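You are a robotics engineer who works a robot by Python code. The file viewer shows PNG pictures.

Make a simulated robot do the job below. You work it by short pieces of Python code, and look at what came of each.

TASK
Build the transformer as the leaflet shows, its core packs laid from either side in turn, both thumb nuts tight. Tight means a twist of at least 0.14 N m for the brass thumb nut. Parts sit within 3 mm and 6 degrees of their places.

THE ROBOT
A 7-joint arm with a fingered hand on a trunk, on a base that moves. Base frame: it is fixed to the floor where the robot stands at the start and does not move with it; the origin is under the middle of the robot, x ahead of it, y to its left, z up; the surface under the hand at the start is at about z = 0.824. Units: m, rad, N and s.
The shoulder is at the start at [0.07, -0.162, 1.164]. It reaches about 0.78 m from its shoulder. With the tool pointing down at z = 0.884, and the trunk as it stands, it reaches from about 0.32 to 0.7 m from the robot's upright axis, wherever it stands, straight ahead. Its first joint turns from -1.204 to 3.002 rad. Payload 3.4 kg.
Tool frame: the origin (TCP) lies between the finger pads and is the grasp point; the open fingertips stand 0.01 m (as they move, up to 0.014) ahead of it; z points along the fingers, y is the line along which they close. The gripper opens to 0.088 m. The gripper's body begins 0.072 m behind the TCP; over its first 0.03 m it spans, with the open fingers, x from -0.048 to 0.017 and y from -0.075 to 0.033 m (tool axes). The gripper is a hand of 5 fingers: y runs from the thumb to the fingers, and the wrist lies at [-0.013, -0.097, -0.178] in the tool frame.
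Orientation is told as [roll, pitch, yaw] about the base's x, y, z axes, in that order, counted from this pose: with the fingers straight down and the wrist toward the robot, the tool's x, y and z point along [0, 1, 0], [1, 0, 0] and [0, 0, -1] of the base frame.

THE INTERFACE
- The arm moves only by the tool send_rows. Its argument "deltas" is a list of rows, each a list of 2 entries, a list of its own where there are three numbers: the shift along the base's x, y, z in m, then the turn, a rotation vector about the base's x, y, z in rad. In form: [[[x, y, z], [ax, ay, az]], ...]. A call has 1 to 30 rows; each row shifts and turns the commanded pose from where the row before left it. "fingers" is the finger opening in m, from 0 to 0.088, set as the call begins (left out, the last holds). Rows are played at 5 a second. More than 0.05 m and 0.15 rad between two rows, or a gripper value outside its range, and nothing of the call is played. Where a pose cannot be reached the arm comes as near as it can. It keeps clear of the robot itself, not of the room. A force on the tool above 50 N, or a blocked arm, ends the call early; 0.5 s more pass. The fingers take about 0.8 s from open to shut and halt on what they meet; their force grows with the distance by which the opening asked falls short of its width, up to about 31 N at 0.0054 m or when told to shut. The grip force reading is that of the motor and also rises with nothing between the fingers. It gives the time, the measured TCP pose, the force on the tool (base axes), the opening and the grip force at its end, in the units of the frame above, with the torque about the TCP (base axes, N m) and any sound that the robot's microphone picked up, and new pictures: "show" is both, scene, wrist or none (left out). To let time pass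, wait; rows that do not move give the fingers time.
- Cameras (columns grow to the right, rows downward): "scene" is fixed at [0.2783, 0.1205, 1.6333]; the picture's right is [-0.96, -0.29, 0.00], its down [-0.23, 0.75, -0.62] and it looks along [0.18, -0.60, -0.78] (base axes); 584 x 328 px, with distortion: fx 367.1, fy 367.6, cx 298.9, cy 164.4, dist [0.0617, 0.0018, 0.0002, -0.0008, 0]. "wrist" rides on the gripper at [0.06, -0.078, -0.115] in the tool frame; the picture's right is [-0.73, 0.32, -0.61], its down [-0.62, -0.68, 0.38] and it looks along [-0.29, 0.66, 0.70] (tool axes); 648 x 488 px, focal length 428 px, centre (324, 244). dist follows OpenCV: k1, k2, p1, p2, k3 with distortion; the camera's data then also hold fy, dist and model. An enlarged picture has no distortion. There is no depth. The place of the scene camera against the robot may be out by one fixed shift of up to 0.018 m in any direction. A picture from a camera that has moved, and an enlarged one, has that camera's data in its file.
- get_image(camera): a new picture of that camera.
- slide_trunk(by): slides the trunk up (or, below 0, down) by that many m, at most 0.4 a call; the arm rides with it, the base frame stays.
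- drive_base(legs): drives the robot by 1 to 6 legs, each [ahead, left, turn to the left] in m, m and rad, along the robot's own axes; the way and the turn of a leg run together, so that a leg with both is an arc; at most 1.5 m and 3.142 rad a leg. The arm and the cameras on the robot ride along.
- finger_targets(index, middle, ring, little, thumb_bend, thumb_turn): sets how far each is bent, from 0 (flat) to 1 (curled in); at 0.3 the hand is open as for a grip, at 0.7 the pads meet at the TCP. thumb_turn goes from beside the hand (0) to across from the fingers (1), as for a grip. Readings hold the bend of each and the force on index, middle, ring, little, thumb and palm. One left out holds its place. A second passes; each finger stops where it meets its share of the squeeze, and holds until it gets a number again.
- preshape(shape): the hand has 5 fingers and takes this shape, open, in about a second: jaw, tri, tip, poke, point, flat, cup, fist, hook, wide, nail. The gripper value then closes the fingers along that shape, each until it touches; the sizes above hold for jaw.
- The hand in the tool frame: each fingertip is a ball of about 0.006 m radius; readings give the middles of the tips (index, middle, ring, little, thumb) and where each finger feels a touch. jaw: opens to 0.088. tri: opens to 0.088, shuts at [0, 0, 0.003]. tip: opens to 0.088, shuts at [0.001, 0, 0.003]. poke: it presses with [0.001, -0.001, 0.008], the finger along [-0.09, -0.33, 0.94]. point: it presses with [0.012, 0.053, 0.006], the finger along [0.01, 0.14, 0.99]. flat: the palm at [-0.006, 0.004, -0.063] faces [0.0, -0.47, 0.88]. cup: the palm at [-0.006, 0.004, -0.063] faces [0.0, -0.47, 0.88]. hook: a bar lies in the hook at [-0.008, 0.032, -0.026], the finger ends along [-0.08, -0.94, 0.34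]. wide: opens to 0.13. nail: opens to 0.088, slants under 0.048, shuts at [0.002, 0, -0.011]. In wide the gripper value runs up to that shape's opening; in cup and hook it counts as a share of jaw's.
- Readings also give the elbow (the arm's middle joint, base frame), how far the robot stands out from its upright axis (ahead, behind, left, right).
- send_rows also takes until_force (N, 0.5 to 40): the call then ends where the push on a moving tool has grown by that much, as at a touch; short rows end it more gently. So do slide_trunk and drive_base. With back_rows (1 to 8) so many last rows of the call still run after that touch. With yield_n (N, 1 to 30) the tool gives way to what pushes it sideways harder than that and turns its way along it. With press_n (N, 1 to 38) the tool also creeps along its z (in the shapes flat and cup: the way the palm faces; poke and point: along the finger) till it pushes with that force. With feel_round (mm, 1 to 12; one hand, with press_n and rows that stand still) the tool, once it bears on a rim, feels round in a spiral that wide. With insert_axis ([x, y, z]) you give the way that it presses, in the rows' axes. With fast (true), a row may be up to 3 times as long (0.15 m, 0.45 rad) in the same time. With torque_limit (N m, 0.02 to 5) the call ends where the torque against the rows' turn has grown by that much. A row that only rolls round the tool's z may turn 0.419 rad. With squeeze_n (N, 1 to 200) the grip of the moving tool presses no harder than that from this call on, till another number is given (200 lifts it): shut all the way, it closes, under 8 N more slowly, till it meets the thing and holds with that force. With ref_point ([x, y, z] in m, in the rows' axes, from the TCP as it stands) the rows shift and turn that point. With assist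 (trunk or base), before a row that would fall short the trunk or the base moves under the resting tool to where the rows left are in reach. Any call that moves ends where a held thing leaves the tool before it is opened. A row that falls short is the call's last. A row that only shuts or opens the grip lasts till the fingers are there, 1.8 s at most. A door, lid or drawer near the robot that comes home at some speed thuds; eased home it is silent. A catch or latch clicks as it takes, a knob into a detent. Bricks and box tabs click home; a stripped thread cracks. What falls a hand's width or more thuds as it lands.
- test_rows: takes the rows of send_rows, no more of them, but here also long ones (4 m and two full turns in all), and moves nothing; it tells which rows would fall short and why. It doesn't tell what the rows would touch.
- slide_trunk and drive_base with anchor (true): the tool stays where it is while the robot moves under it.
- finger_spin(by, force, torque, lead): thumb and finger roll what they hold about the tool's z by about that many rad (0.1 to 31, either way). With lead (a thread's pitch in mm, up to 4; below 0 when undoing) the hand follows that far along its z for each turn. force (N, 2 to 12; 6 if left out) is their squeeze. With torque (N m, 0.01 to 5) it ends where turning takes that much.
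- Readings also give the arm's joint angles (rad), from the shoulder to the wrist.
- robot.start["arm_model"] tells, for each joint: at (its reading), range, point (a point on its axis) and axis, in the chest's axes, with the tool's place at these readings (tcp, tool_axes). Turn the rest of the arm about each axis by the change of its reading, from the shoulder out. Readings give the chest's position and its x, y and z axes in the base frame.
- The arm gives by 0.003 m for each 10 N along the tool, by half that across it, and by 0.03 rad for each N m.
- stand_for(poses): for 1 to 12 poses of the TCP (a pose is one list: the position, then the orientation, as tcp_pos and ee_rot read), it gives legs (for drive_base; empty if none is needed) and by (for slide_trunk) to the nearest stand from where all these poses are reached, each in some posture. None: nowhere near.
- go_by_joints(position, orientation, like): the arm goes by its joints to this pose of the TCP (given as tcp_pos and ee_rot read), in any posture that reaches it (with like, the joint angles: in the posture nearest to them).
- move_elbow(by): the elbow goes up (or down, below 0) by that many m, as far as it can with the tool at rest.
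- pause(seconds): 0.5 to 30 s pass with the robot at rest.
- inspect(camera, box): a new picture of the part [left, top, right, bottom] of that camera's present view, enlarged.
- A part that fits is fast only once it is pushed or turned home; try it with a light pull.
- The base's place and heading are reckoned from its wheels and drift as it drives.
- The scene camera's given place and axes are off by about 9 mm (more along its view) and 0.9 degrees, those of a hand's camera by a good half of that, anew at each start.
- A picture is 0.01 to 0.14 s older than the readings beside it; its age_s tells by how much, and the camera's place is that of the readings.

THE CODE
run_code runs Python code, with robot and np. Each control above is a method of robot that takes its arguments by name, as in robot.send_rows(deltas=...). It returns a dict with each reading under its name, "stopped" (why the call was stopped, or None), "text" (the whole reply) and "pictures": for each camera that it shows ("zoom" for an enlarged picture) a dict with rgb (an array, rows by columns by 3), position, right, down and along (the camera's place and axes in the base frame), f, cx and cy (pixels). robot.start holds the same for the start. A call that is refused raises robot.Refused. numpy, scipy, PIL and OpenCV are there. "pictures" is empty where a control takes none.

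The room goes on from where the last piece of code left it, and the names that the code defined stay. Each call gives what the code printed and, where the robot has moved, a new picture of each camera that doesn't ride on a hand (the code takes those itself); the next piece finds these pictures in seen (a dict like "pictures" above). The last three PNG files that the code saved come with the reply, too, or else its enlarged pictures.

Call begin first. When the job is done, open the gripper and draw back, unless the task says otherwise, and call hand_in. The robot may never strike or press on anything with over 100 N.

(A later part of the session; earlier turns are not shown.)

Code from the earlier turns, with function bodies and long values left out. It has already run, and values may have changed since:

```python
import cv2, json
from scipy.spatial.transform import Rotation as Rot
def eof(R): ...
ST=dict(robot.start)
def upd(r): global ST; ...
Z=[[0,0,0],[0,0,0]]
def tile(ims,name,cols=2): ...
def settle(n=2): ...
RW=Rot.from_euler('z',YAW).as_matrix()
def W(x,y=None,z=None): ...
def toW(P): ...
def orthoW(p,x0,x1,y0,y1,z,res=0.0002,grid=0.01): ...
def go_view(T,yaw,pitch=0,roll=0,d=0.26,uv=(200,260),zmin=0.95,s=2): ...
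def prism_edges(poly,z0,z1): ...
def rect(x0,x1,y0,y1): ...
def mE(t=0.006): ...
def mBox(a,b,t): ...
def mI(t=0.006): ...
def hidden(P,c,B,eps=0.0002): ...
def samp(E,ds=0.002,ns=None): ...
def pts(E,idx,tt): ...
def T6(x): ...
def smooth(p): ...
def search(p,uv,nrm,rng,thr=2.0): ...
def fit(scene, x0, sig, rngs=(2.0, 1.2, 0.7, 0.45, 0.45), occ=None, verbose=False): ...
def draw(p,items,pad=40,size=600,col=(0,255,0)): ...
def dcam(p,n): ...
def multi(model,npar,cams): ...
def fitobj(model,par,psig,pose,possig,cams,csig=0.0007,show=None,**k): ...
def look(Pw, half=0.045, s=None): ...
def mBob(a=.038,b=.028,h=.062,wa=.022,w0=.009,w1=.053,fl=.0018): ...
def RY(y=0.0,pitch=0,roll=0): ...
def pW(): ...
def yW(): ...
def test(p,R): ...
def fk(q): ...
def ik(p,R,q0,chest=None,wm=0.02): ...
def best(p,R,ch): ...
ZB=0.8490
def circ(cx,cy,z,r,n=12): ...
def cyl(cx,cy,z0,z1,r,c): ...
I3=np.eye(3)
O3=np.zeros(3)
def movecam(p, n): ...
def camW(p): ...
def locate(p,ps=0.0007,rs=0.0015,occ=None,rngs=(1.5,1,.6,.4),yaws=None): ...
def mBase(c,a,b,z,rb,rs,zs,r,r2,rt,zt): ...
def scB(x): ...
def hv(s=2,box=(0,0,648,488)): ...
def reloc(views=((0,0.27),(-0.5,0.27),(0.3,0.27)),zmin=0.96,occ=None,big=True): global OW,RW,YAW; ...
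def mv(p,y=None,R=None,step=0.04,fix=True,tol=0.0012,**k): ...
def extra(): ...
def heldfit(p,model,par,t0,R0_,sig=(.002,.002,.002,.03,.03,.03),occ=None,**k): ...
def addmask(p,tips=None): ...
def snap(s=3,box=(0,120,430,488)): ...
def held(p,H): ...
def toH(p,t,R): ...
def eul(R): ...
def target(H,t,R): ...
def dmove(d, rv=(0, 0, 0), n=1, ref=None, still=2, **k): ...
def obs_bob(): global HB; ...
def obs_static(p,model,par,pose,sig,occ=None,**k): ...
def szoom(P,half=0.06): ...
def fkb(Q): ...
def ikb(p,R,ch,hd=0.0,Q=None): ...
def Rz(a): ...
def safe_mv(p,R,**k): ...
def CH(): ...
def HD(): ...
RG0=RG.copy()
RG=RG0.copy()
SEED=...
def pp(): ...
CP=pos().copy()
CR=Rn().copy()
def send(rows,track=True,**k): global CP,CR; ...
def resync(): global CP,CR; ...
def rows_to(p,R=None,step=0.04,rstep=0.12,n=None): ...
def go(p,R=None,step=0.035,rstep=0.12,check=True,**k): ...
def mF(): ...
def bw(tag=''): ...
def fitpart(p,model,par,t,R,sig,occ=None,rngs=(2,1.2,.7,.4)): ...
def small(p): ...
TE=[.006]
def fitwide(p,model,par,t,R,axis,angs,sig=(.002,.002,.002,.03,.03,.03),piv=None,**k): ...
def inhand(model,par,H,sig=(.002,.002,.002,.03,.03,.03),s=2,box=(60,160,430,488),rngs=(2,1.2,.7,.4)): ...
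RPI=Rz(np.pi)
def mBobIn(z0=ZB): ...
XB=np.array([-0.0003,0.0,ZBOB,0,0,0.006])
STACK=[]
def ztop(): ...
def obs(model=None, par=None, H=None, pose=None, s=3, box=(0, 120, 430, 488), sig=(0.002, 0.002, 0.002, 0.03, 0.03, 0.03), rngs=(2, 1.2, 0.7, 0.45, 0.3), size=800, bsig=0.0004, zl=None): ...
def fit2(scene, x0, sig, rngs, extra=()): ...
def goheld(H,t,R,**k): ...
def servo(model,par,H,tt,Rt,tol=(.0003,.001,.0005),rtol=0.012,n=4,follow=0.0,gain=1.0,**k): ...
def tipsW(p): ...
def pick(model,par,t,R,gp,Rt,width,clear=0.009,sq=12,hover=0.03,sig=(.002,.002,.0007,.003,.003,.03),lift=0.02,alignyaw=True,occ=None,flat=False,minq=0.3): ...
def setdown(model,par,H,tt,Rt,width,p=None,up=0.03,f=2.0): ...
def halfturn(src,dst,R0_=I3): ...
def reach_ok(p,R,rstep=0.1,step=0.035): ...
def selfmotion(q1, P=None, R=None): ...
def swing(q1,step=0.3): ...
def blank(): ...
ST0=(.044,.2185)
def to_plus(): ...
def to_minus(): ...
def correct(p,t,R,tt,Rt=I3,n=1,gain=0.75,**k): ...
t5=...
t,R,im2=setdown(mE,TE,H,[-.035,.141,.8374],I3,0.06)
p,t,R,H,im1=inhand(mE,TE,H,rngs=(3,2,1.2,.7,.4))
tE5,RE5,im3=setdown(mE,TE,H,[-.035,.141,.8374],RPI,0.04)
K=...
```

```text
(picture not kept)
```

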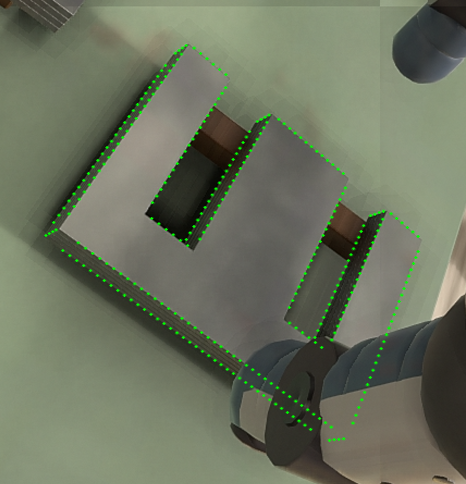

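```python
blank()
go([-.01,.08,1.0],RY(0))
x_,y_,h_=ST['robot x, y, heading']
r=upd(robot.drive_base(legs=[[0,0,-h_],[0.005-x_,0.065-y_,0]],anchor=True)); print(r['stopped'],r['robot x, y, heading'])
r=upd(robot.slide_trunk(by=1.095-ST['chest position'][2],anchor=True)); resync(); bw(); print(ST['joint angles'],ST['chest position'],ST['elbow'])
OCC=[(np.array([(-.0191,.0191,-.0143,.0143,0.84,0.906),(-.03,.03,-.025,.025,ZB,ZB+.006)]),O3,I3)]
tile(reloc(views=((0,0.28),(-0.4,0.28),(0.25,0.28)),zmin=0.97,occ=OCC),'b.png',3); bw(); print(ST['joint angles'])
```

```text
None [0.0082, 0.0674, -0.003]
 W [  -7.4   83.1 1001.6] [0.003 0.004 0.001] F [ 0.8 -0.1  0.3] w 0.0504 g 0.0 
[-0.087, 2.51, -0.36, 2.11, -1.377, 0.274, -2.332] [0.0063, 0.0634, 1.0952] [0.1223, -0.2863, 1.336]
[0.33 0.77 0.23] [(271, 406), (256, 348), (297, 405)]
[ 0.01 -0.    0.21] [(275, 406), (238, 348), (293, 404)]
[[ 0.2 -0.5 -0.8 -0.8  0.4  0.6]
 [ 0.2 -0.  -0.3  0.5 -0.6 -0.5]
 [-0.4  0.5 -1.  -0.5 -0.4 -0.1]] [ 0.42215266 -0.37839005  0.        ] -0.1862535018530294
 W [-27.2 -28.9 989. ] [0.    0.    0.145] F [-0.4 -0.3 -0.1] w 0.0504 g 0.2 
[0.901, 1.866, -0.829, 1.868, -1.456, 0.965, -3.005]
at 511 s; pictures: scene, z.png, b.png
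```

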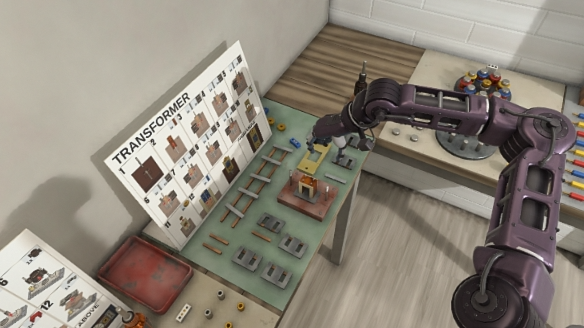

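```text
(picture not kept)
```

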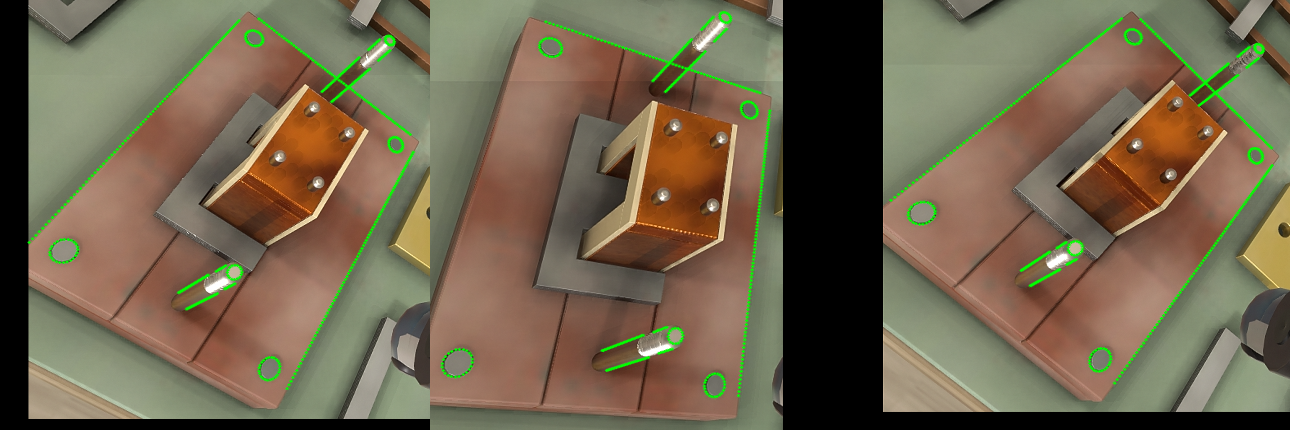

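```python
blank()
def marg(q): return np.minimum(q-RG0[:,0],RG0[:,1]-q).min()
def ikfollow(p,R,q0,n=1):
    q,m=ikb(p,R,CH(),HD(),Q=np.array([q0],float))
    for i in range(n): q,m=ikb(p,R,CH(),HD(),Q=q[None])
    return q,m
def goj(p,R,maxdev=0.035,q=None):
    # by joints to the easiest posture near the present one; only if the way stays near the straight line
    q0=np.array(ST['joint angles'],float)
    if q is None: q,m=ikfollow(W(p),R,q0)
    A=fkb(np.linspace(q0,q,15))[0]; L=np.linspace(A[0],A[-1],15); dev=np.linalg.norm(A-L,axis=1).max(); low=min(A[0,2],A[-1,2])-A[:,2].min()
    if dev>maxdev or marg(q)<0.02: print('goj refused',np.round(dev,3),np.round(q,2)); return False
    r=upd(robot.go_by_joints(position=list(W(p)),orientation=list(eof(R)),like=list(q))); global CP,CR; CP=W(p); CR=R.copy(); settle(1)
    print('goj',ST['joint angles'],'dev',np.round(dev,3),'m',np.round(marg(np.array(ST['joint angles'])),2),r['stopped']); return True
resync(); go([-.02,-.02,1.0],RY(0)); goj([-.02,-.02,1.0],RY(0))
go([.11,-.02,.95],RY(0,0,0.1)); goj([.11,-.02,.95],RY(0,0,0.1))
p=snap(2,(0,0,648,488)); ims=[small(p)]; IP={}
for k,(x_,y_,a) in dict(I1=(.143,.125,-.2),I2=(.140,.066,0),I3=(.1385,.010,.08),I4=(.141,-.054,0),I5=(.138,-.109,.06)).items():
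    try:
        t,R,q,im=fitpart(p,mI,TE,[x_,y_,.8372],Rz(a),(.004,.004,.0005,.003,.003,.1),rngs=(5,3,2,1.2,.7,.4)); print(k,np.round(t*1000,1),eul(R),q); IP[k]=(t,R)
    except Exception as e: print(k,e)
tile(ims,'b.png',1)
```

```text
goj [0.66, 1.909, -0.621, 1.908, -1.531, 0.935, -2.751] dev 0.001 m 0.25 None
goj [1.325, 1.349, -1.154, 1.337, -1.681, 1.075, -2.951] dev 0.011 m 0.05 None
I1 [143.3 126.6 837.1] [-0.0002  0.0001 -0.1928] [(43, 114)]
I2 [141.4  66.1 837. ] [-0.0001 -0.0011  0.0012] [(108, 114)]
I3 [139.1  10.4 837.2] [-0.0007 -0.0007  0.0986] [(80, 115)]
I4 [144.6 -55.2 837. ] [-0.0006  0.0001  0.0011] [(76, 114)]
I5 [ 137.6 -110.1  837.2] [ 0.     -0.0001  0.0548] [(18, 114)]
at 517 s; pictures: scene, z.png, b.png
```

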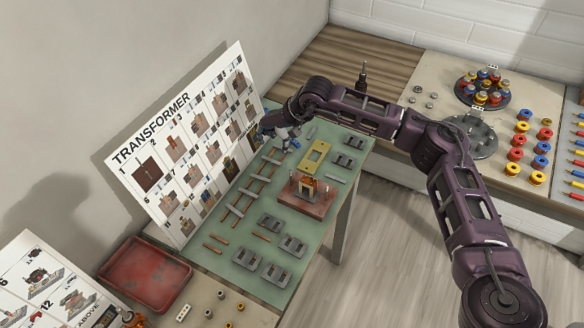

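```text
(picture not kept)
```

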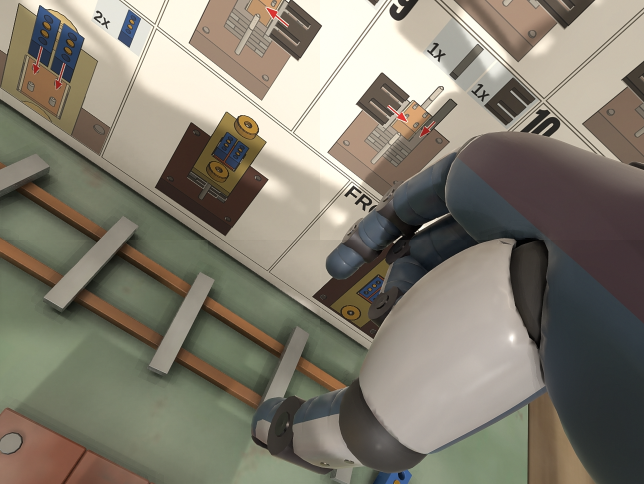

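```python
blank()
for q1 in (1.0,0.6,0.3,0,-0.3,-0.6,-0.8,-1.0):
    q=selfmotion(q1); print(np.round(q,2),round(marg(q),2))
for k,(P_,R_) in {'I3':((.139,.01,.838),RY(0.1,0,.1)),'R':((0,-.02,.858),RY(0,0,.1))}.items():
    q,m=ikb(W(P_),R_,CH(),HD()); print(k,np.round(q,2),m); print(np.round(ikfollow(W(P_),R_,ST['joint angles'])[0],2), reach_ok(P_,R_))
```

```text
[ 1.    1.29 -0.69  1.34 -1.8   1.19 -2.97] 0.03
[   0.6   -38.44 -185.88  -21.46  184.17  -76.81  -74.37] -183.31
[   0.3     2.38  263.36  -29.27 -271.52   -6.56  361.66] -358.66
[   0.    -60.61  179.16   40.4   -92.06 -141.04  915.66] -912.66
[   -0.3     92.78   702.52   192.04  -280.45  -247.81 -1001.13] -998.12
[   -0.6   -217.83 -1024.05   158.42   285.01  -107.35   370.68] -1021.48
[  -0.8    46.62  370.09  196.12 -385.35   55.93 -516.55] -513.54
[  -1.   -148.23 -506.37   80.75   19.77 -151.57  394.77] -503.81
I3 [ 1.68  0.24  2.09  1.16 -1.18 -1.09 -1.51] 0.32758247007700225
[ 1.19  1.2  -1.32  1.16 -1.57  0.77 -3.12] (False, 'would fall short: row 3, 4 (row 3: joint 7 at its end (1 is at the shoulder); short by 0.01 m and 0.017 rad; another posture of the arm reaches the last pose; with assist the robot looks for a place from which the rows are in reach)')
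R [-0.37  2.13 -0.53  1.79 -2.36 -0.04 -1.67] 0.43394931891071886
[ 0.95  1.71 -1.27  1.79 -1.72  0.61 -2.72] (True, 'every row is in reach')
at 517 s; pictures: scene, z.png
```

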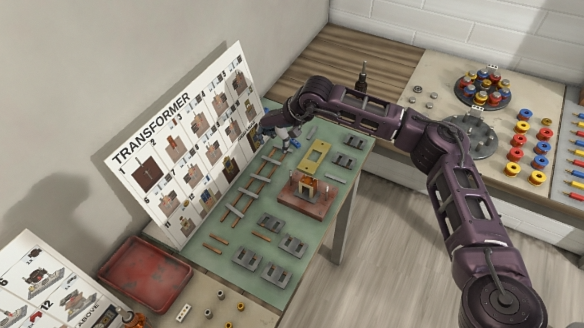

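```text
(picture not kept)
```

```python
blank()
def trace(q0,ds=0.08):
    a0,b0,_,_=fkb(q0[None]); out={0:q0.copy()}
    for sg in(1,-1):
        q=q0.copy(); v0=None
        for i in range(1,90):
            a,b,J,_=fkb(q[None]); v=np.linalg.svd(J[0])[2][-1]
            if v0 is None:
                if sg==1: vs=v.copy()
                v=vs*sg
            elif v@v0<0: v=-v
            v0=v; q=q+ds*v
            for it in range(2):
                a,b,J,_=fkb(q[None]); e=np.r_[a0[0]-a[0],0.3*Rot.from_matrix(b0[0]@b[0].T).as_rotvec()]; q=q+np.linalg.pinv(J[0])@e
            if marg(q)<0.03 and marg(q)<marg(out[sg*(i-1)]): break
            if fkb(q[None])[3][0,2,3]+CH()[2]<1.06: break
            out[sg*i]=q.copy()
    return out
def follow(Q,p,R,n=14):
    Rh=Rz(HD()); p=Rh.T@(p-CH()); R=Rh.T@R; Q=np.array(Q); a0,b0,_,_=fkb(Q); rv=Rot.from_matrix(R@b0[0].T).as_rotvec(); m=np.full(len(Q),9.)
    for s in np.linspace(0,1,n+1)[1:]:
        pt=a0[0]+(p-a0[0])*s; Rt=Rot.from_rotvec(rv*s).as_matrix()@b0[0]
        for it in range(3):
            a,b,J,_=fkb(Q); e=np.c_[pt-a,0.3*Rot.from_matrix(Rt@b.transpose(0,2,1)).as_rotvec()]
            Q=Q+(J.transpose(0,2,1)@np.linalg.solve(J@J.transpose(0,2,1)+1e-5*np.eye(6),e[...,None]))[...,0]
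        m=np.minimum(m,np.minimum(Q-RG0[:,0],RG0[:,1]-Q).min(1)+0.1*(1-s))
    m[np.linalg.norm(e,axis=1)>0.003]=-1
    return Q,m
def prep(p,R,good=0.3,verbose=True):
    q0=np.array(ST['joint angles'],float); T=trace(q0); ks=sorted(T); Q,m=follow([T[k] for k in ks],W(p),R)
    sc=np.minimum(m,good)-0.0008*np.abs(ks); j=int(sc.argmax()); k=ks[j]
    if verbose: print('prep: now',round(m[ks.index(0)],2),'best',round(m[j],2),'k',k,np.round(Q[j],2))
    if abs(k)<2 or m[j]<m[ks.index(0)]+0.03: return m[j]
    for kk in np.linspace(0,k,int(np.ceil(abs(k)/7))+1)[1:]:
        r=upd(robot.go_by_joints(position=list(CP),orientation=list(eof(CR)),like=list(T[int(round(kk))])))
        if r['stopped']: print(r['stopped']); break
    settle(1); print('   joints',ST['joint angles'],'elbow',ST['elbow']); return m[j]
go([.05,-.01,1.0],RY(0))
prep([.139,.01,.838],RY(0.1,0,.1)); print(reach_ok([.139,.01,.838],RY(0.1,0,.1)))
```

```text
prep: now -0.12 best -0.12 k 0 [ 1.13  1.19 -1.23  1.16 -1.6   0.8  -3.12]
(False, 'would fall short: row 6 (row 6: joint 7 at its end (1 is at the shoulder); short by 0.026 m and 0.017 rad; another posture of the arm reaches the last pose; with assist the robot looks for a place from which the rows are in reach)')
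at 518 s; pictures: scene, z.png
```

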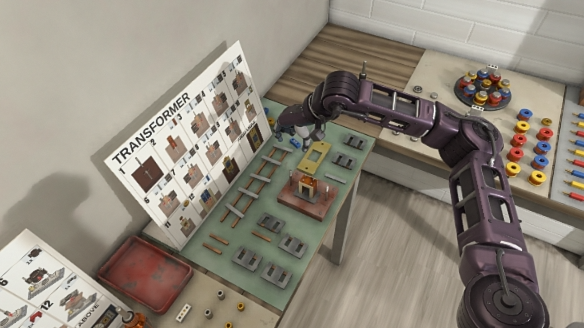

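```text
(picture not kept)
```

```python
blank()
print(ST['joint angles'])
go([-.03,.03,.97],RY(-0.2)); print(ST['joint angles'])
T=trace(np.array(ST['joint angles'],float))
for k in sorted(T)[::4]: print(k,np.round(T[k],2),round(marg(T[k]),2))
prep([.139,.01,.838],RY(0.1,0,.1)); print(reach_ok([.139,.01,.838],RY(0.1,0,.1)))
```

```text
[1.391, 1.513, -1.1, 1.682, -1.772, 1.25, -2.782]
[1.309, 1.714, -1.15, 2.159, -1.939, 1.255, -2.248]
-14 [ 2.14  1.71 -1.89  2.16 -1.98  1.38 -2.3 ] 0.04
-10 [ 1.9   1.7  -1.68  2.16 -1.96  1.34 -2.28] 0.07
-6 [ 1.66  1.7  -1.47  2.16 -1.95  1.31 -2.27] 0.11
-2 [ 1.43  1.71 -1.25  2.16 -1.94  1.27 -2.26] 0.14
2 [ 1.19  1.72 -1.05  2.16 -1.93  1.23 -2.24] 0.18
6 [ 0.95  1.75 -0.84  2.16 -1.92  1.18 -2.22] 0.23
10 [ 0.71  1.8  -0.66  2.16 -1.9   1.1  -2.19] 0.31
14 [ 0.48  1.9  -0.52  2.16 -1.88  0.98 -2.14] 0.35
18 [ 0.28  2.05 -0.46  2.16 -1.85  0.8  -2.07] 0.35
22 [ 0.13  2.21 -0.46  2.16 -1.84  0.59 -1.98] 0.35
26 [ 0.    2.37 -0.5   2.16 -1.87  0.39 -1.86] 0.19
30 [-0.09  2.5  -0.54  2.16 -1.99  0.23 -1.67] 0.07
prep: now -0.12 best 0.03 k 31 [-1.12  2.5  -0.28  1.16 -2.08 -0.49 -1.46]
   joints [0.066, 2.29, -0.475, 2.159, -1.845, 0.497, -1.93] elbow [0.0903, -0.3375, 1.2932]
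(True, 'every row is in reach')
at 526 s; pictures: scene, z.png
```

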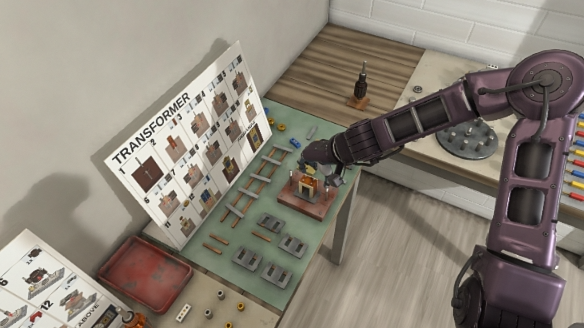

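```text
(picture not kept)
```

```python
blank()
go([.11,.01,.95],RY(0.05,0,.1)); print(ST['joint angles'])
t,R=IP['I3']
p,t,R,H,im=pick(mI,TE,t,R,[0,0,-.0022],RY(eul(R)[2],0,0.1),0.06,clear=0.008,sq=10,lift=0.025); print(ST['joint angles'])
tile([small(p),im],'b.png',2)
```

```text
[-0.658, 2.012, 0.314, 1.4, -1.124, 0.616, -3.014]
UNREACH [0.139 0.01  0.868] would fall short: row 3 (row 3: joint 1, 7 at its end (1 is at the shoulder); short by 0.03 m and 0.017 rad; another posture of the arm reaches the last pose; with assist the robot looks for a place from which the rows are in reach)
Traceback (most recent call last):
  File "code86", line 5, in <module>
    p,t,R,H,im=pick(mI,TE,t,R,[0,0,-.0022],RY(eul(R)[2],0,0.1),0.06,clear=0.008,sq=10,lift=0.025); print(ST['joint angles'])
               ~~~~^^^^^^^^^^^^^^^^^^^^^^^^^^^^^^^^^^^^^^^^^^^^^^^^^^^^^^^^^^^^^^^^^^^^^^^^^^^^^^
  File "code63", line 7, in pick
    go(aim()+[0,0,hover],Rt)
    ~~^^^^^^^^^^^^^^^^^^^^^^
  File "code52", line 25, in go
    if 'every row' not in s: print('UNREACH',np.round(p,3),s); raise RuntimeError('unreachable')
                                                               ^^^^^^^^^^^^^^^^^^^^^^^^^^^^^^^^^
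RuntimeError: unreachable
at 529 s; pictures: scene, z.png
```

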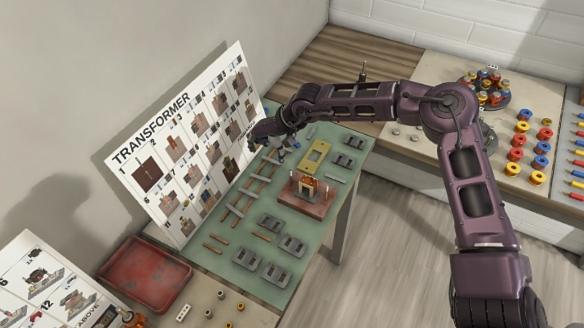

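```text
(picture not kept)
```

```python
blank()
RG[2,1]=0.9; RG[1,0]=0.9
def mg(p_,R,ch,hd):
    Q=SEED.copy(); q,m=ikb(W(p_),R,ch,hd,Q=Q); return round(float(m),2)
K={'E2L':((.044,.22,.84),RY(0,0,-.25)),'E1':((-.035,.22,.84),RY(0)),'E5L':((-.035,.141,.84),RY(0,0,-.45)),'L.65':((0,.02,.86),RY(0,0,-.65)),'L.45':((0,.02,.87),RY(0,0,-.45)),'R':((0,-.03,.86),RY(0,0,.15)),'I1L':((.143,.125,.84),RY(-.2,0,-.65)),'I2L':((.14,.066,.84),RY(0,0,-.45)),'I3':((.14,.01,.84),RY(0.1,0,.1)),'I4':((.14,-.055,.84),RY(0)),'I5':((.14,-.11,.84),RY(0)),'E6':((-.038,-.15,.84),RY(0,0,.1)),'E7':((-.038,-.23,.84),RY(0))}
print(list(K))
for x_,y_,hd in [(0.0,0.0,0),(0.03,0.0,0),(0.0,-0.05,0),(0.03,0.03,.2),(0.03,0.03,-.2),(0.0,-0.05,-.2)]:
    for dz in (-0.06,0.03):
        ch=np.array([x_,y_,1.163+dz]); print(x_,y_,hd,dz,[mg(p_,R,ch,hd) for p_,R in K.values()])
```

```text
['E2L', 'E1', 'E5L', 'L.65', 'L.45', 'R', 'I1L', 'I2L', 'I3', 'I4', 'I5', 'E6', 'E7']
0.0 0.0 0 -0.06 [-0.06, 0.07, 0.0, 0.18, 0.28, 0.57, -0.18, 0.03, 0.25, 0.25, 0.05, 0.51, 0.52]
0.0 0.0 0 0.03 [-0.18, 0.01, -0.15, -0.03, 0.13, 0.66, -1.0, -0.05, 0.19, 0.22, -1.0, 0.63, 0.36]
0.03 0.0 0 -0.06 [-0.04, 0.05, -0.01, 0.14, 0.17, 0.48, -0.14, 0.11, 0.35, 0.32, 0.17, 0.51, 0.53]
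0.03 0.0 0 0.03 [-0.15, 0.03, -0.19, -0.07, 0.07, 0.57, -1.0, 0.04, 0.29, 0.33, -0.09, 0.71, 0.55]
0.0 -0.05 0 -0.06 [-0.17, -0.06, -0.12, 0.07, 0.22, 0.41, -1.0, -0.03, 0.27, 0.32, 0.25, 0.56, 0.52]
0.0 -0.05 0 0.03 [-1.0, -0.15, -1.0, -0.13, 0.02, 0.5, -1.0, -0.13, 0.17, 0.22, 0.25, 0.67, 0.66]
0.03 0.03 0.2 -0.06 [0.22, -0.05, -0.03, 0.15, 0.17, 0.45, 0.05, 0.31, 0.44, 0.45, 0.38, 0.51, 0.61]
0.03 0.03 0.2 0.03 [0.09, -0.06, -0.13, -0.01, 0.01, 0.69, -0.0, 0.24, 0.04, 0.06, -0.18, 0.75, 0.74]
0.03 0.03 -0.2 -0.06 [-0.16, -0.01, -0.06, 0.13, 0.28, 0.55, -1.0, -0.07, 0.09, 0.12, -0.08, 0.42, 0.36]
0.03 0.03 -0.2 0.03 [-1.0, -0.09, -0.16, 0.0, 0.13, 0.48, -1.0, -1.0, -0.01, 0.01, -0.19, 0.08, -0.11]
0.0 -0.05 -0.2 -0.06 [-1.0, -1.0, -1.0, -0.07, 0.05, 0.43, -1.0, -1.0, -0.05, 0.01, 0.06, 0.57, 0.41]
0.0 -0.05 -0.2 0.03 [-1.0, -1.0, -1.0, -0.2, -0.06, 0.34, -1.0, -1.0, -0.13, -0.08, -0.05, 0.46, 0.07]
at 529 s; pictures: z.png
```

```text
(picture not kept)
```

```python
blank()
out=[]
for x_,y_,hd in [(0.02,0.09,.2),(0.02,0.09,.35),(0.0,0.12,.35),(0.04,0.13,.2),(0.0,0.06,.35),(-0.02,0.08,.5),(0.03,0.13,.35)]:
    for dz in (-0.12,-0.06):
        ch=np.array([x_,y_,1.163+dz]); print(x_,y_,hd,dz,[mg(p_,R,ch,hd) for p_,R in K.values()])
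```

```text
0.02 0.09 0.2 -0.12 [0.29, -0.0, 0.0, 0.27, 0.33, 0.3, 0.23, 0.57, 0.35, 0.37, 0.16, 0.49, 0.43]
0.02 0.09 0.2 -0.06 [0.33, 0.05, 0.07, 0.16, 0.36, 0.47, 0.08, 0.38, 0.29, 0.21, -0.16, 0.62, 0.46]
0.02 0.09 0.35 -0.12 [0.22, -0.04, -0.03, 0.25, 0.32, 0.29, 0.34, 0.62, 0.43, 0.49, 0.39, 0.51, 0.25]
0.02 0.09 0.35 -0.06 [0.27, 0.01, 0.03, 0.12, 0.35, 0.44, 0.24, 0.48, 0.54, 0.47, -0.03, 0.57, 0.18]
0.0 0.12 0.35 -0.12 [0.34, 0.09, 0.09, 0.36, 0.42, 0.37, 0.4, 0.67, 0.46, 0.3, -1.0, 0.43, -1.0]
0.0 0.12 0.35 -0.06 [0.39, 0.14, 0.16, 0.17, 0.43, 0.51, 0.2, 0.59, 0.26, -0.04, -1.0, 0.48, -1.0]
0.04 0.13 0.2 -0.12 [0.26, 0.01, 0.02, 0.32, 0.4, 0.35, 0.33, 0.61, 0.4, 0.32, -1.0, 0.46, -1.0]
0.04 0.13 0.2 -0.06 [0.3, 0.06, 0.08, 0.14, 0.4, 0.5, 0.15, 0.48, 0.26, 0.11, -1.0, 0.51, -1.0]
0.0 0.06 0.35 -0.12 [0.27, -0.02, -0.02, 0.23, 0.29, 0.27, 0.3, 0.58, 0.39, 0.43, 0.43, 0.46, 0.49]
0.0 0.06 0.35 -0.06 [0.32, 0.03, 0.05, 0.16, 0.32, 0.43, 0.15, 0.52, 0.51, 0.45, 0.21, 0.6, 0.49]
-0.02 0.08 0.5 -0.12 [0.33, 0.05, 0.06, 0.35, 0.3, 0.33, 0.4, 0.63, 0.52, 0.58, -1.0, 0.47, -1.0]
-0.02 0.08 0.5 -0.06 [0.37, 0.1, 0.12, 0.16, 0.37, 0.47, 0.32, 0.56, 0.57, 0.46, -1.0, 0.37, -1.0]
0.03 0.13 0.35 -0.12 [0.25, 0.02, 0.02, 0.34, 0.32, 0.36, 0.4, 0.66, 0.5, 0.48, -1.0, 0.38, -1.0]
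0.03 0.13 0.35 -0.06 [0.29, 0.07, 0.09, 0.14, 0.39, 0.5, 0.33, 0.51, 0.46, 0.27, -1.0, 0.33, -1.0]
at 529 s; pictures: z.png
```

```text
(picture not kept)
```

```python
blank()
def restand(x,y,h,z,park=(0.0,0.03,1.0),views=((0,0.28),(-0.4,0.28),(0.2,0.28)),zmin=0.97):
    go(park,RY(-0.1))
    x_,y_,h_=ST['robot x, y, heading']; d=Rz(-h_)@[x-x_,y-y_,0]
    legs=[[float(d[0]),float(d[1]),0]]+([[0,0,h-h_]] if abs(h-h_)>0.02 else [])
    r=upd(robot.drive_base(legs=legs,anchor=True)); print(r['stopped'],r['robot x, y, heading'])
    if abs(z-CH()[2])>0.008: r=upd(robot.slide_trunk(by=z-CH()[2],anchor=True))
    resync(); print(ST['joint angles'],ST['chest position'],ST['elbow'])
    ims=reloc(views=views,zmin=zmin,occ=OCC+[(s[1],s[2],s[3]) for s in STACK]); resync(); print(ST['joint angles']); return ims
ims=restand(-0.003,0.10,0.35,1.065)
print(reach_ok([.139,.01,.838],RY(0.1,0,.1))); print(ikb(W(.139,.01,.838),RY(0.1,0,.1),CH(),HD()))
```

```text
None [-0.0053, 0.0993, 0.343]
[0.747, 2.372, -1.023, 1.864, -1.26, 0.714, -2.8] [-0.0059, 0.0938, 1.0653] [0.0721, -0.2912, 1.2243]
[-0.42 -0.44 -1.87] [(300, 408), (278, 348), (308, 407)]
[0.01 0.01 0.08] [(308, 409), (270, 348), (307, 408)]
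[[-0.   0.4 -0.5  0.2 -0.2  0.2]
 [ 0.2  0.6 -0.1  0.5 -0.5  0.3]
 [-0.2 -1.   0.6 -0.4 -1.3 -0.5]] [ 0.42167653 -0.37873544  0.        ] -0.18804121005461813
[1.623, 2.201, -1.232, 1.775, -1.609, 1.309, -3.005]
(False, 'would fall short: row 2, 3, 4, 5, 6, 7 (row 2: joint 7 at its end (1 is at the shoulder); short by 0.033 m and 0.035 rad; another posture of the arm reaches the last pose; with assist the robot looks for a place from which the rows are in reach)')
(array([-0.69942972,  2.0563914 , -0.67908279,  1.05296048, -2.41127072, -0.59423455, -1.31041706]), np.float64(0.4510692799238889))
at 542 s; pictures: scene, z.png
```

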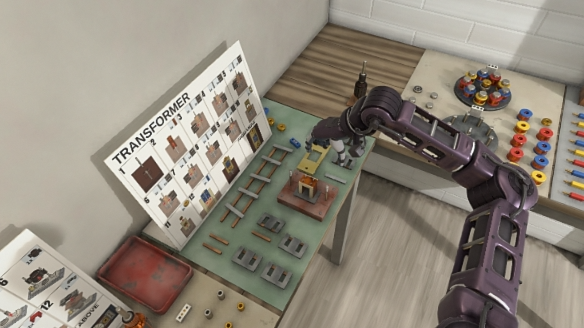

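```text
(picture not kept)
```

```python
blank()
def back(q,p,R):
    # follow from posture q to the pose (p,R), easing the margins on the way
    a0,b0,_,_=fkb(q[None]); Rh=Rz(HD()); p0=Rh@a0[0]+CH(); R0_=Rh@b0[0]; rv=Rot.from_matrix(R@R0_.T).as_rotvec()
    for s in np.linspace(0,1,7)[1:]:
        Q,m=follow([q],p0+(p-p0)*s,Rot.from_rotvec(rv*s).as_matrix()@R0_,n=3); q=Q[0]
    return q
HANDPTS=np.array([[0,0.04,0.01],[0,-0.04,0.01],[0.08,-0.078,-0.115],[-0.048,0,-0.04],[0,0.055,-0.06],[0.03,0,0.01],[-0.03,0,0.01]])
def pathcheck(q0,q1):
    a,b,_,pt=fkb(np.linspace(q0,q1,25)); Rh=Rz(HD()); P=toW((a[:,None,:]+np.einsum('nij,kj->nki',b,HANDPTS))@Rh.T+CH()).reshape(-1,3)
    leaf=(0.191+0.24*(P[:,2]-0.825)-P[:,0]).min(); A=a@Rh.T; dev=np.linalg.norm(A-np.linspace(A[0],A[-1],25),axis=1).max()
    return P[:,2].min(),leaf,dev,pt[:,2,3].min()+CH()[2]
def posture(pt_,Rt,ph,Rh_=None,q=None,zmin=0.935):
    global CP,CR
    Rh_=Rt if Rh_ is None else Rh_
    if q is None: q,m=ikb(W(pt_),Rt,CH(),HD())
    qh=back(q,W(ph),Rh_); q0=np.array(ST['joint angles'],float); z,leaf,dev,el=pathcheck(q0,qh)
    print('posture',np.round(q,2),'hover',np.round(qh,2),'zmin',round(z,3),'leaf',round(leaf,3),'dev',round(dev,3),'elbow',round(el,2))
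    if z<zmin or leaf<0.03 or marg(qh)<0.0: print('refused'); return False
    r=upd(robot.go_by_joints(position=list(W(ph)),orientation=list(eof(Rh_)),like=list(qh))); CP=W(ph); CR=Rh_.copy(); settle(1); print('  ->',ST['joint angles'],r['stopped']); return True
go([-.02,.0,1.03],RY(-0.1))
ok=posture([.139,.01,.838],RY(0.1,0,.1),[.06,.01,1.0])
print(reach_ok([.139,.01,.838],RY(0.1,0,.1)))
```

```text
posture [-0.7   2.06 -0.68  1.05 -2.41 -0.6  -1.31] hover [-0.21  2.46 -1.19  1.42 -2.4  -0.78 -1.29] zmin 0.987 leaf 0.106 dev 0.117 elbow 1.11
  -> [-0.216, 2.482, -1.203, 1.433, -2.375, -0.782, -1.311] None
(True, 'every row is in reach')
at 546 s; pictures: scene, z.png
```

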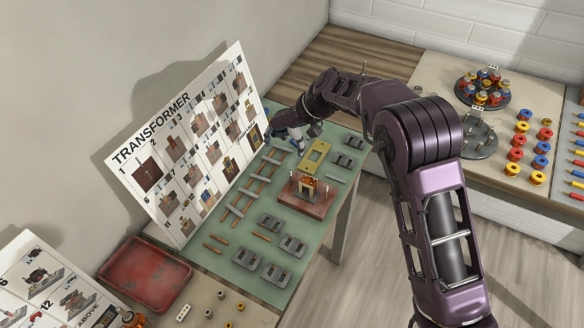

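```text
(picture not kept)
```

```python
blank()
go([.125,.01,.93],RY(0.1,0,.1)); print(ST['joint angles'])
t,R=IP['I3']
p,t,R,H,im=pick(mI,TE,t,R,[0,0,-.0022],RY(eul(R)[2],0,0.1),0.06,clear=0.008,sq=10,lift=0.025); print(ST['joint angles'])
tile([small(p),im],'b.png',2)
```

```text
[-0.473, 2.269, -0.974, 1.171, -2.365, -0.73, -1.255]
seen [137.7  10.5 836.8] [-0.0008 -0.0017  0.0986] [(107, 114)]
off [-1.1 -1.4 -2.1] [(102, 114)]
off [ 0.7  0.2 -0.4] [(103, 114)]
shut W [137.6   8.3 839.7] [ 0.103 -0.004  0.099] F [ 0.  -0.   0.2] w 0.0548 g 10.2  touch: [[0.0003, 0.0305, 0.0033], -, -, -, [-0.0003, -0.0304, 0.0021]]
lifted W [137.9   9.4 863. ] [ 0.103 -0.004  0.099] F [-0.2 -0.2 -0.2] w 0.0548 g 10.1  touch: [[0.0001, 0.0304, 0.0026], -, -, -, [-0.0006, -0.0303, 0.0027]]
[0.0, 0.0332, 0.003] [0.0004, -0.0334, 0.0012]
in hand [0.1 0.  1.8] at [137.9   9.2 861.4] [-0.0177 -0.0125  0.0976] [(79, 114)]
[-0.63, 2.126, -0.789, 1.091, -2.356, -0.635, -1.316]
at 556 s; pictures: scene, z.png, b.png
```

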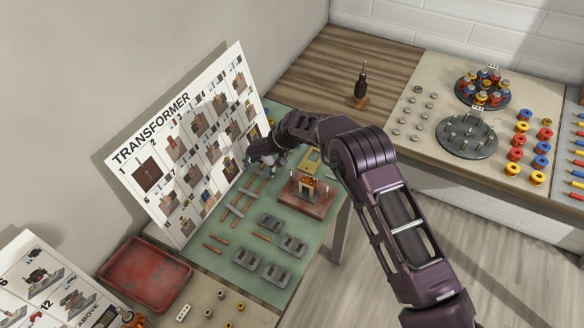

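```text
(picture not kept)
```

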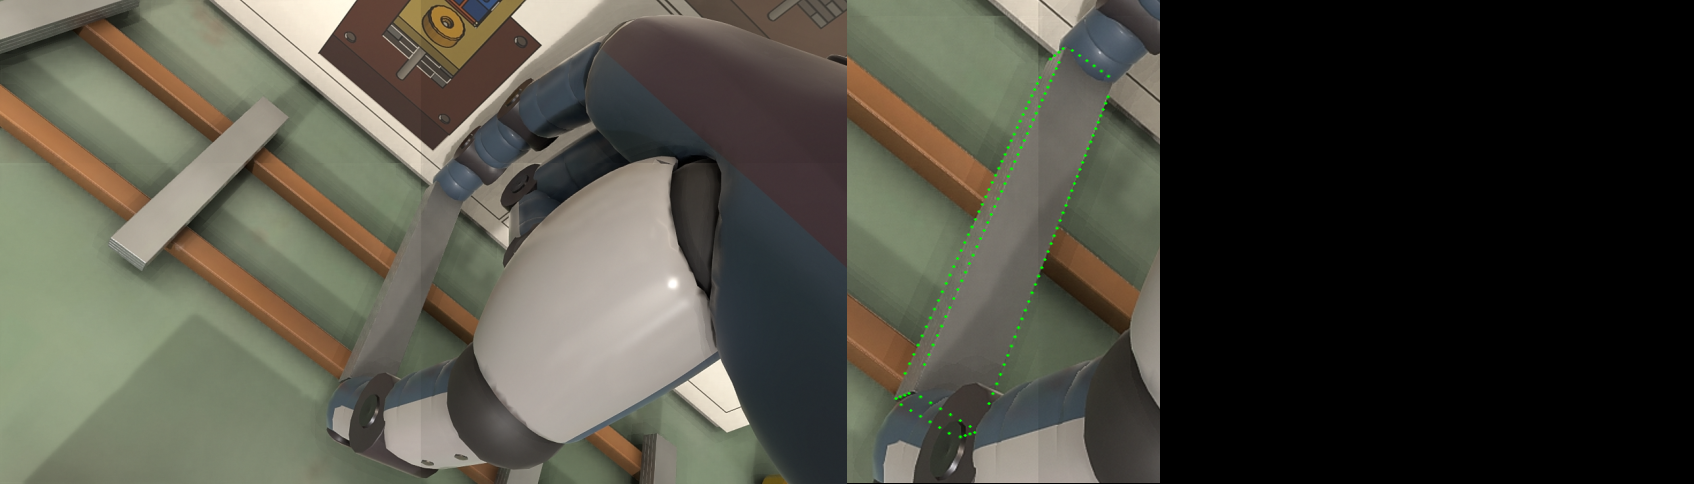

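```python
blank()
go([.125,.005,.945],RY(0.05,0,.1),step=0.02); go([0,-.04,.945],RY(0,0,.1),step=0.02); print(ST['joint angles'])
p,t,R,H,im=inhand(mI,TE,H); bw()
goheld(H,[0,-.030,.868],I3,step=0.015); print(ST['joint angles'])
p,t,R,H,xb,im=obs(mI,TE,H,sig=(.001,.001,.001,.02,.02,.03))
tile([small(p),szoom(W(0,-.02,.88),0.05)],'b.png',2)
```

```text
[-0.003, 2.388, -1.388, 1.566, -2.347, -0.632, -1.499]
in hand [-0.5  0.2  2.3] at [  1.  -38.9 942.1] [-0.0257 -0.0129  0.0074] [(86, 114)]
 W [  0.1 -38.3 943.1] [ 0.098 -0.004 -0.004] F [ 0.5 -0.1 -0.3] w 0.0549 g 9.5  touch: [[0.0003, 0.0305, 0.0032], -, -, -, [-0.0015, -0.0303, 0.0019]]
[0.082, 2.229, -1.381, 1.611, -2.304, -0.463, -1.635]
cam [ 0.2  0.4 -0.4] bob [-0.52  0.25] 0.008 [(185, 237), (271, 272), (72, 75)] part [ -1.54 -29.54 869.21] [-0.0062 -0.0097  0.0038]
at 561 s; pictures: scene, z.png, b.png
```

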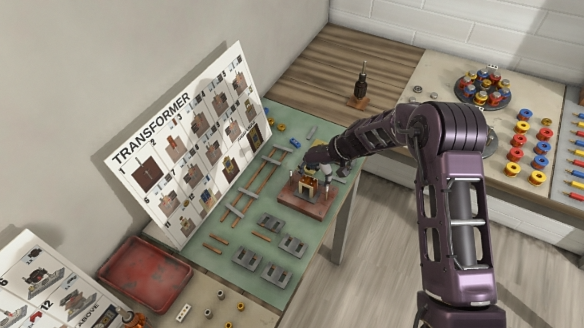

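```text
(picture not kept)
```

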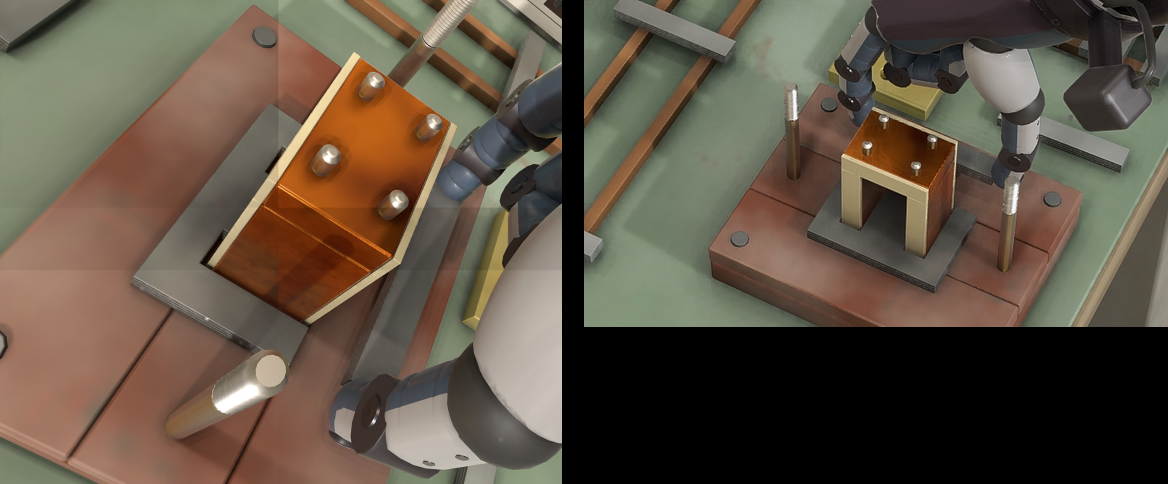

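```python
blank()
def servo(model,par,H,tt,Rt,tol=(.0003,.001,.0005),rtol=0.012,n=4,follow=0.0,gain=0.7,f=3,**k):
    for i in range(n+1):
        p,t,R,H,xb,im=obs(model,par,H,**k)
        g=np.array(tt,float)+[follow*xb[0],0,0]; e=g-t; rv=Rot.from_matrix(Rt@R.T).as_rotvec()
        if ((np.abs(e)<tol).all() and np.abs(rv).max()<rtol) or i==n: break
        rv=np.where(np.abs(rv)>rtol*0.5,rv,0)*0.8
        e=np.where(np.abs(e)<0.003,e*gain,e-np.sign(e)*0.003*(1-gain))
        dmove(e,rv,n=int(max(1,np.ceil(np.linalg.norm(e)/0.004),np.ceil(np.linalg.norm(rv)/0.05))),ref=t-p['tW'],until_force=f)
        if ST['stopped']: bw('contact in servo')
        settle(1)
    return p,t,R,H,xb,im
SI=(.001,.001,.001,.02,.02,.03)
p,t,R,H,xb,im=servo(mI,TE,H,[0,-.0208,.8585],I3,tol=(.0006,.0005,.001),rtol=0.02,sig=SI)
r=dmove([0,0,-0.004],n=4,until_force=1.5); print(r['stopped']); settle(2); bw()
p,t,R,H,xb,im=obs(mI,TE,H,sig=SI)
tile([im],'b.png',1)
```

```text
cam [ 0.2  0.4 -0.4] bob [-0.55  0.24] 0.008 [(195, 237), (271, 271), (73, 75)] part [ -1.64 -29.46 869.5 ] [-0.0056 -0.0145  0.0061]
cam [ 0.2 -0.4  0.5] bob [-0.51  0.18] 0.008 [(155, 210), (250, 253), (25, 29)] part [ -0.92 -21.98 858.74] [ 0.0019 -0.0011  0.0044]
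cam [0.6 0.5 0.4] bob [-0.48  0.16] 0.009 [(152, 211), (248, 253), (20, 21)] part [  0.13 -20.13 858.73] [ 0.0019 -0.0008 -0.01  ]
cam [ 0.  -0.1  0.4] bob [-0.51  0.16] 0.009 [(154, 211), (249, 254), (22, 25)] part [ -0.5  -20.61 859.16] [ 0.0059 -0.0009 -0.0015]
stopped in row 4: the force on the tool changed by as much as was asked; the commanded pose now lies on the row's line, as far along as the tool got
 W [  1.2 -21.6 857.7] [0.124 0.02  0.   ] F [-0.1 -0.2 -0.2] w 0.0551 g 9.6  touch: [[-0.0003, 0.0298, 0.0023], -, -, -, [-0.0001, -0.0298, 0.0036]]
cam [0.  0.4 0.7] bob [-0.48  0.15] 0.009 [(149, 205), (252, 254), (23, 24)] part [  0.34 -21.   857.37] [0.0049 0.0013 0.0079]
at 567 s; pictures: scene, z.png, b.png
```

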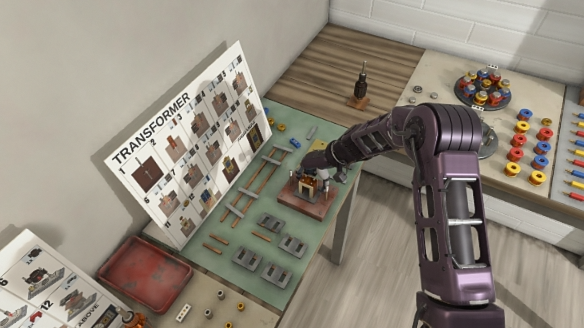

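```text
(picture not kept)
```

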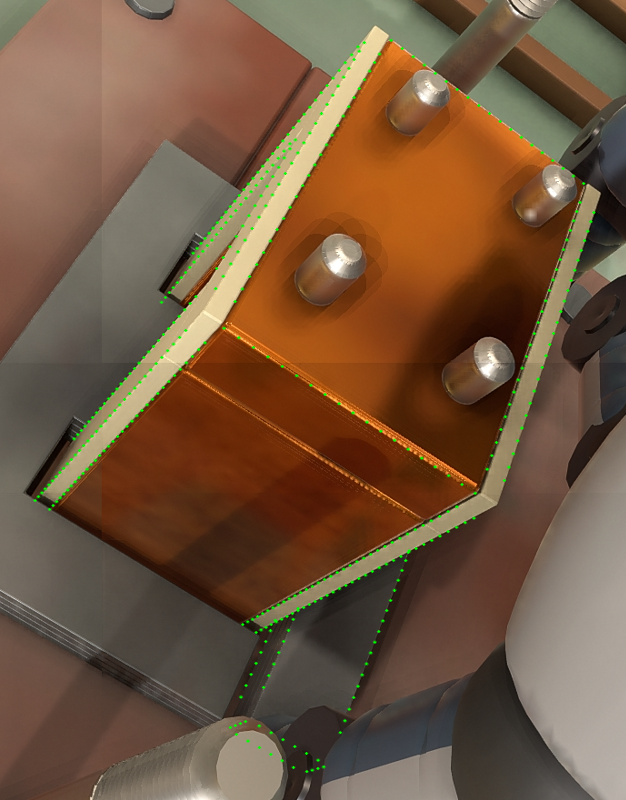

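```python
blank()
send([Z]*4,fingers=0.069); bw()
dmove([0,-0.008,0.015],n=3); go([0,-.05,.91],RY(0,0,.1),step=0.02); go([-.005,-.075,.93],RY(0,0,.1),step=0.02)
SS=(.002,.002,.0004,.003,.003,.04)
p,t,R,_,xb,im=obs(mI,TE,pose=([0,-.021,ZB+.006],I3),sig=SS,box=(0,100,430,488),zl=ZB+.006)
tile([im],'b.png',1)
```

```text
W [  1.  -21.9 857.2] [0.124 0.02  0.   ] F [ 0.1  0.  -0.2] w 0.0695 g 0.2 
cam [ 0.6  1.  -0.4] bob [-0.19  0.4 ] 0.008 [(247, 306), (252, 260), (112, 116)] part [ -0.01 -21.55 854.59] [ 0.0015  0.0008 -0.0037]
at 572 s; pictures: scene, z.png, b.png
```

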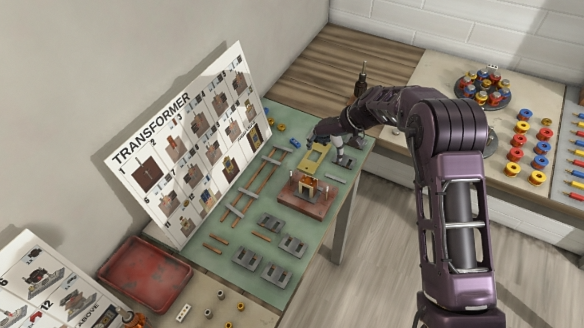

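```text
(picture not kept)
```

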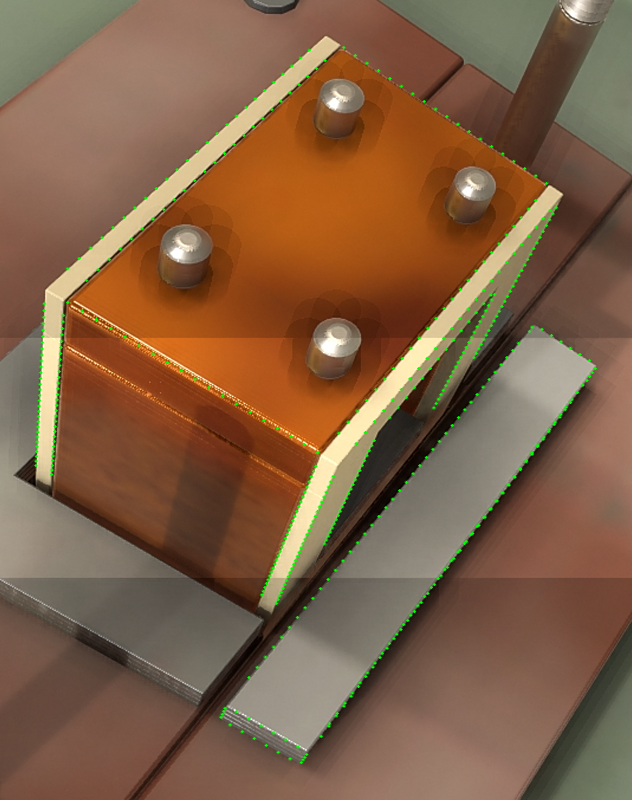

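```python
blank()
def push(model,t,R,ygoal,half,s,Rt,dz=-0.001,op=0.034,f=2.5,n=3,direct=False,tol=0.0004):
    t=np.array(t,float); zt=t[2]; Rw=RW.T@Rt
    tip=np.array([t[0],t[1]+s*(half+.0067+.004),zt+dz])-Rw@[0,0,.0026]
    if direct:
        c=toW(CP); go([c[0],tip[1],c[2]+0.001],Rt,step=0.01); send([Z]*4,fingers=op)
    else:
        send([Z]*3,fingers=op); go(tip+[0,s*0.002,.015],Rt,step=0.02)
    go(tip,Rt,step=0.005,until_force=2); settle(1)
    for i in range(n+1):
        p,t,R,_,xb,im=obs(model,TE,pose=([t[0],t[1],zt],R),sig=SS,zl=zt,rngs=(3,2,1.2,.7,.45,.3))
        tp=tipsW(p); gap=(s*(tp[:,1]-t[1])-half-0.0066).min(); need=s*(t[1]-ygoal); print('   tips',np.round(tp*1000,1).tolist(),'gap',round(gap*1000,1),'need',round(need*1000,1))
        if need<tol or i==n: break
        ez=zt+dz-tp[:,2].mean(); ex=t[0]-tp[:,0].mean()
        if i==0 and (abs(ez)>0.0008 or abs(ex)>0.002): dmove([ex*0.8,0,ez*0.8],until_force=2); settle(1)
        d=need+max(gap,0)-(0.001 if need+max(gap,0)>0.005 else 0.0001)
        r=dmove([0,-s*d,0],n=max(1,int(d/0.002)),until_force=f); settle(2)
        if r['stopped']: bw('push stopped')
        t[1]-=s*max(0,d-max(gap,0))
        if r['stopped']: n=i+1
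    dmove([0,s*0.006,0.002],n=1); dmove([0,s*0.01,0.02],n=2)
    return t,R,im
t[2]=ZB+.006
t,R,im=push(mI,t,R,-.0197,.005,-1,RY(0,0,.1),dz=0.0012)
go([0,-.05,.91],RY(0,0,.1),step=0.02); go([-.005,-.075,.93],RY(0,0,.1),step=0.02)
p,t,R,_,xb,im2=obs(mI,TE,pose=([0,-.02,ZB+.006],I3),sig=SS,box=(0,100,430,488),zl=ZB+.006)
tile([cv2.resize(im2,None,fx=.7,fy=.7)],'b.png',1)
```

```text
cam [-0.1  1.1  0.3] bob [-0.46  0.29] 0.008 [(143, 179), (192, 193), (50, 52)] part [ -0.15 -21.74 854.81] [ 0.0017  0.0001 -0.0029]
   tips [[21.9, -36.3, 855.4], [-24.7, -36.4, 857.5]] gap 3.0 need 2.0
cam [0.  1.2 0.3] bob [-0.52  0.21] 0.008 [(141, 185), (241, 243), (35, 45)] part [ -0.04 -21.53 854.94] [ 0.0018  0.0001 -0.0023]
   tips [[22.3, -31.9, 855.6], [-24.3, -32.0, 857.8]] gap -1.2 need 1.8
cam [ 0.1 -0.4 -0.6] bob [-0.59  0.22] 0.007 [(130, 179), (231, 239), (27, 36)] part [ -0.1  -19.97 854.93] [ 0.0019 -0.0002 -0.0037]
   tips [[22.5, -30.8, 855.0], [-24.1, -30.9, 857.3]] gap -0.8 need 0.3
cam [1.1 0.6 0.3] bob [-0.19  0.41] 0.009 [(218, 304), (249, 260), (103, 115)] part [  0.2  -19.65 854.54] [ 0.0021  0.0008 -0.0006]
at 583 s; pictures: scene, z.png, b.png
```

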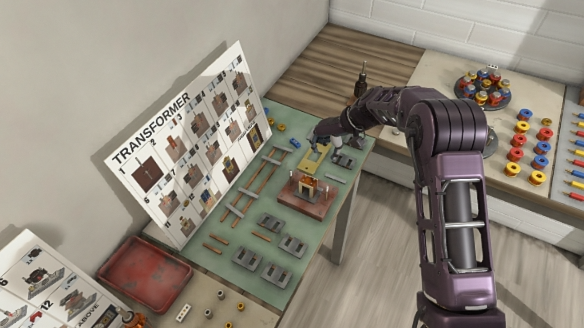

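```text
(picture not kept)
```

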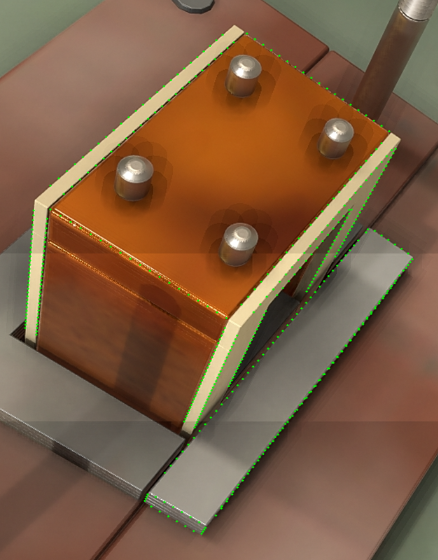

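```python
blank()
STACK.append((*mI(),np.array([t[0],t[1],ZB+.006]),I3)); XB[:2]=[-.0004,.0002]; XB[5]=.008
go([-.038,-.12,.93],RY(0,0,.1)); print(reach_ok([-.038,-.155,.838],RY(0,0,.1)),ST['joint angles'])
p,t,R,H,im=pick(mE,TE,[-.038,-.150,.8374],I3,[0,-.005,-.0027],RY(0,0,0.1),0.06,sq=12,lift=0.03); print(ST['joint angles'])
tile([im],'b.png',1)
```

```text
(True, 'every row is in reach') [0.094, 2.238, -1.628, 1.29, -2.367, -0.85, -1.545]
seen [ -36.9 -151.4  838.3] [ 0.0001 -0.0028  0.0017] [(221, 261)]
off [-0.5  1.8 -4.3] [(223, 260)]
off [-0.5 -0.3 -0.6] [(208, 260)]
off [-0.1  0.3  0.1] [(208, 260)]
shut W [ -36.8 -156.1  837.9] [ 0.1    0.002 -0.003] F [-0.  -0.1  0.1] w 0.0537 g 11.7  touch: [[-0.0002, 0.0296, 0.0027], -, -, -, [-0.0005, -0.0306, 0.0023]]
lifted W [ -36.6 -154.6  866.9] [ 0.1    0.002 -0.003] F [-0.1  0.1 -0.7] w 0.0537 g 11.7  touch: [[-0.0004, 0.0302, 0.0033], -, -, -, [0.0001, -0.0299, 0.0019]]
[0.0, 0.0328, 0.0027] [0.0004, -0.035, 0.0018]
in hand [5.7 0.1 1.1] at [ -37.  -149.5  866.5] [-0.0482 -0.0037 -0.0032] [(185, 260)]
[0.162, 2.007, -1.74, 1.047, -2.33, -0.895, -1.583]
at 596 s; pictures: scene, z.png, b.png
```

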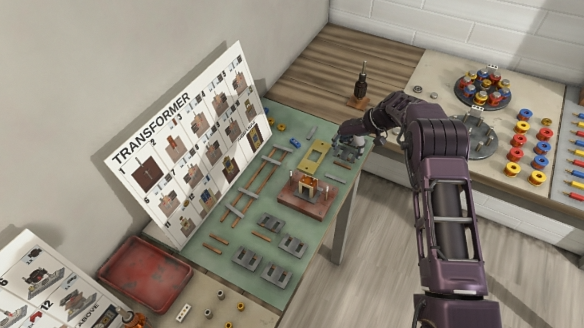

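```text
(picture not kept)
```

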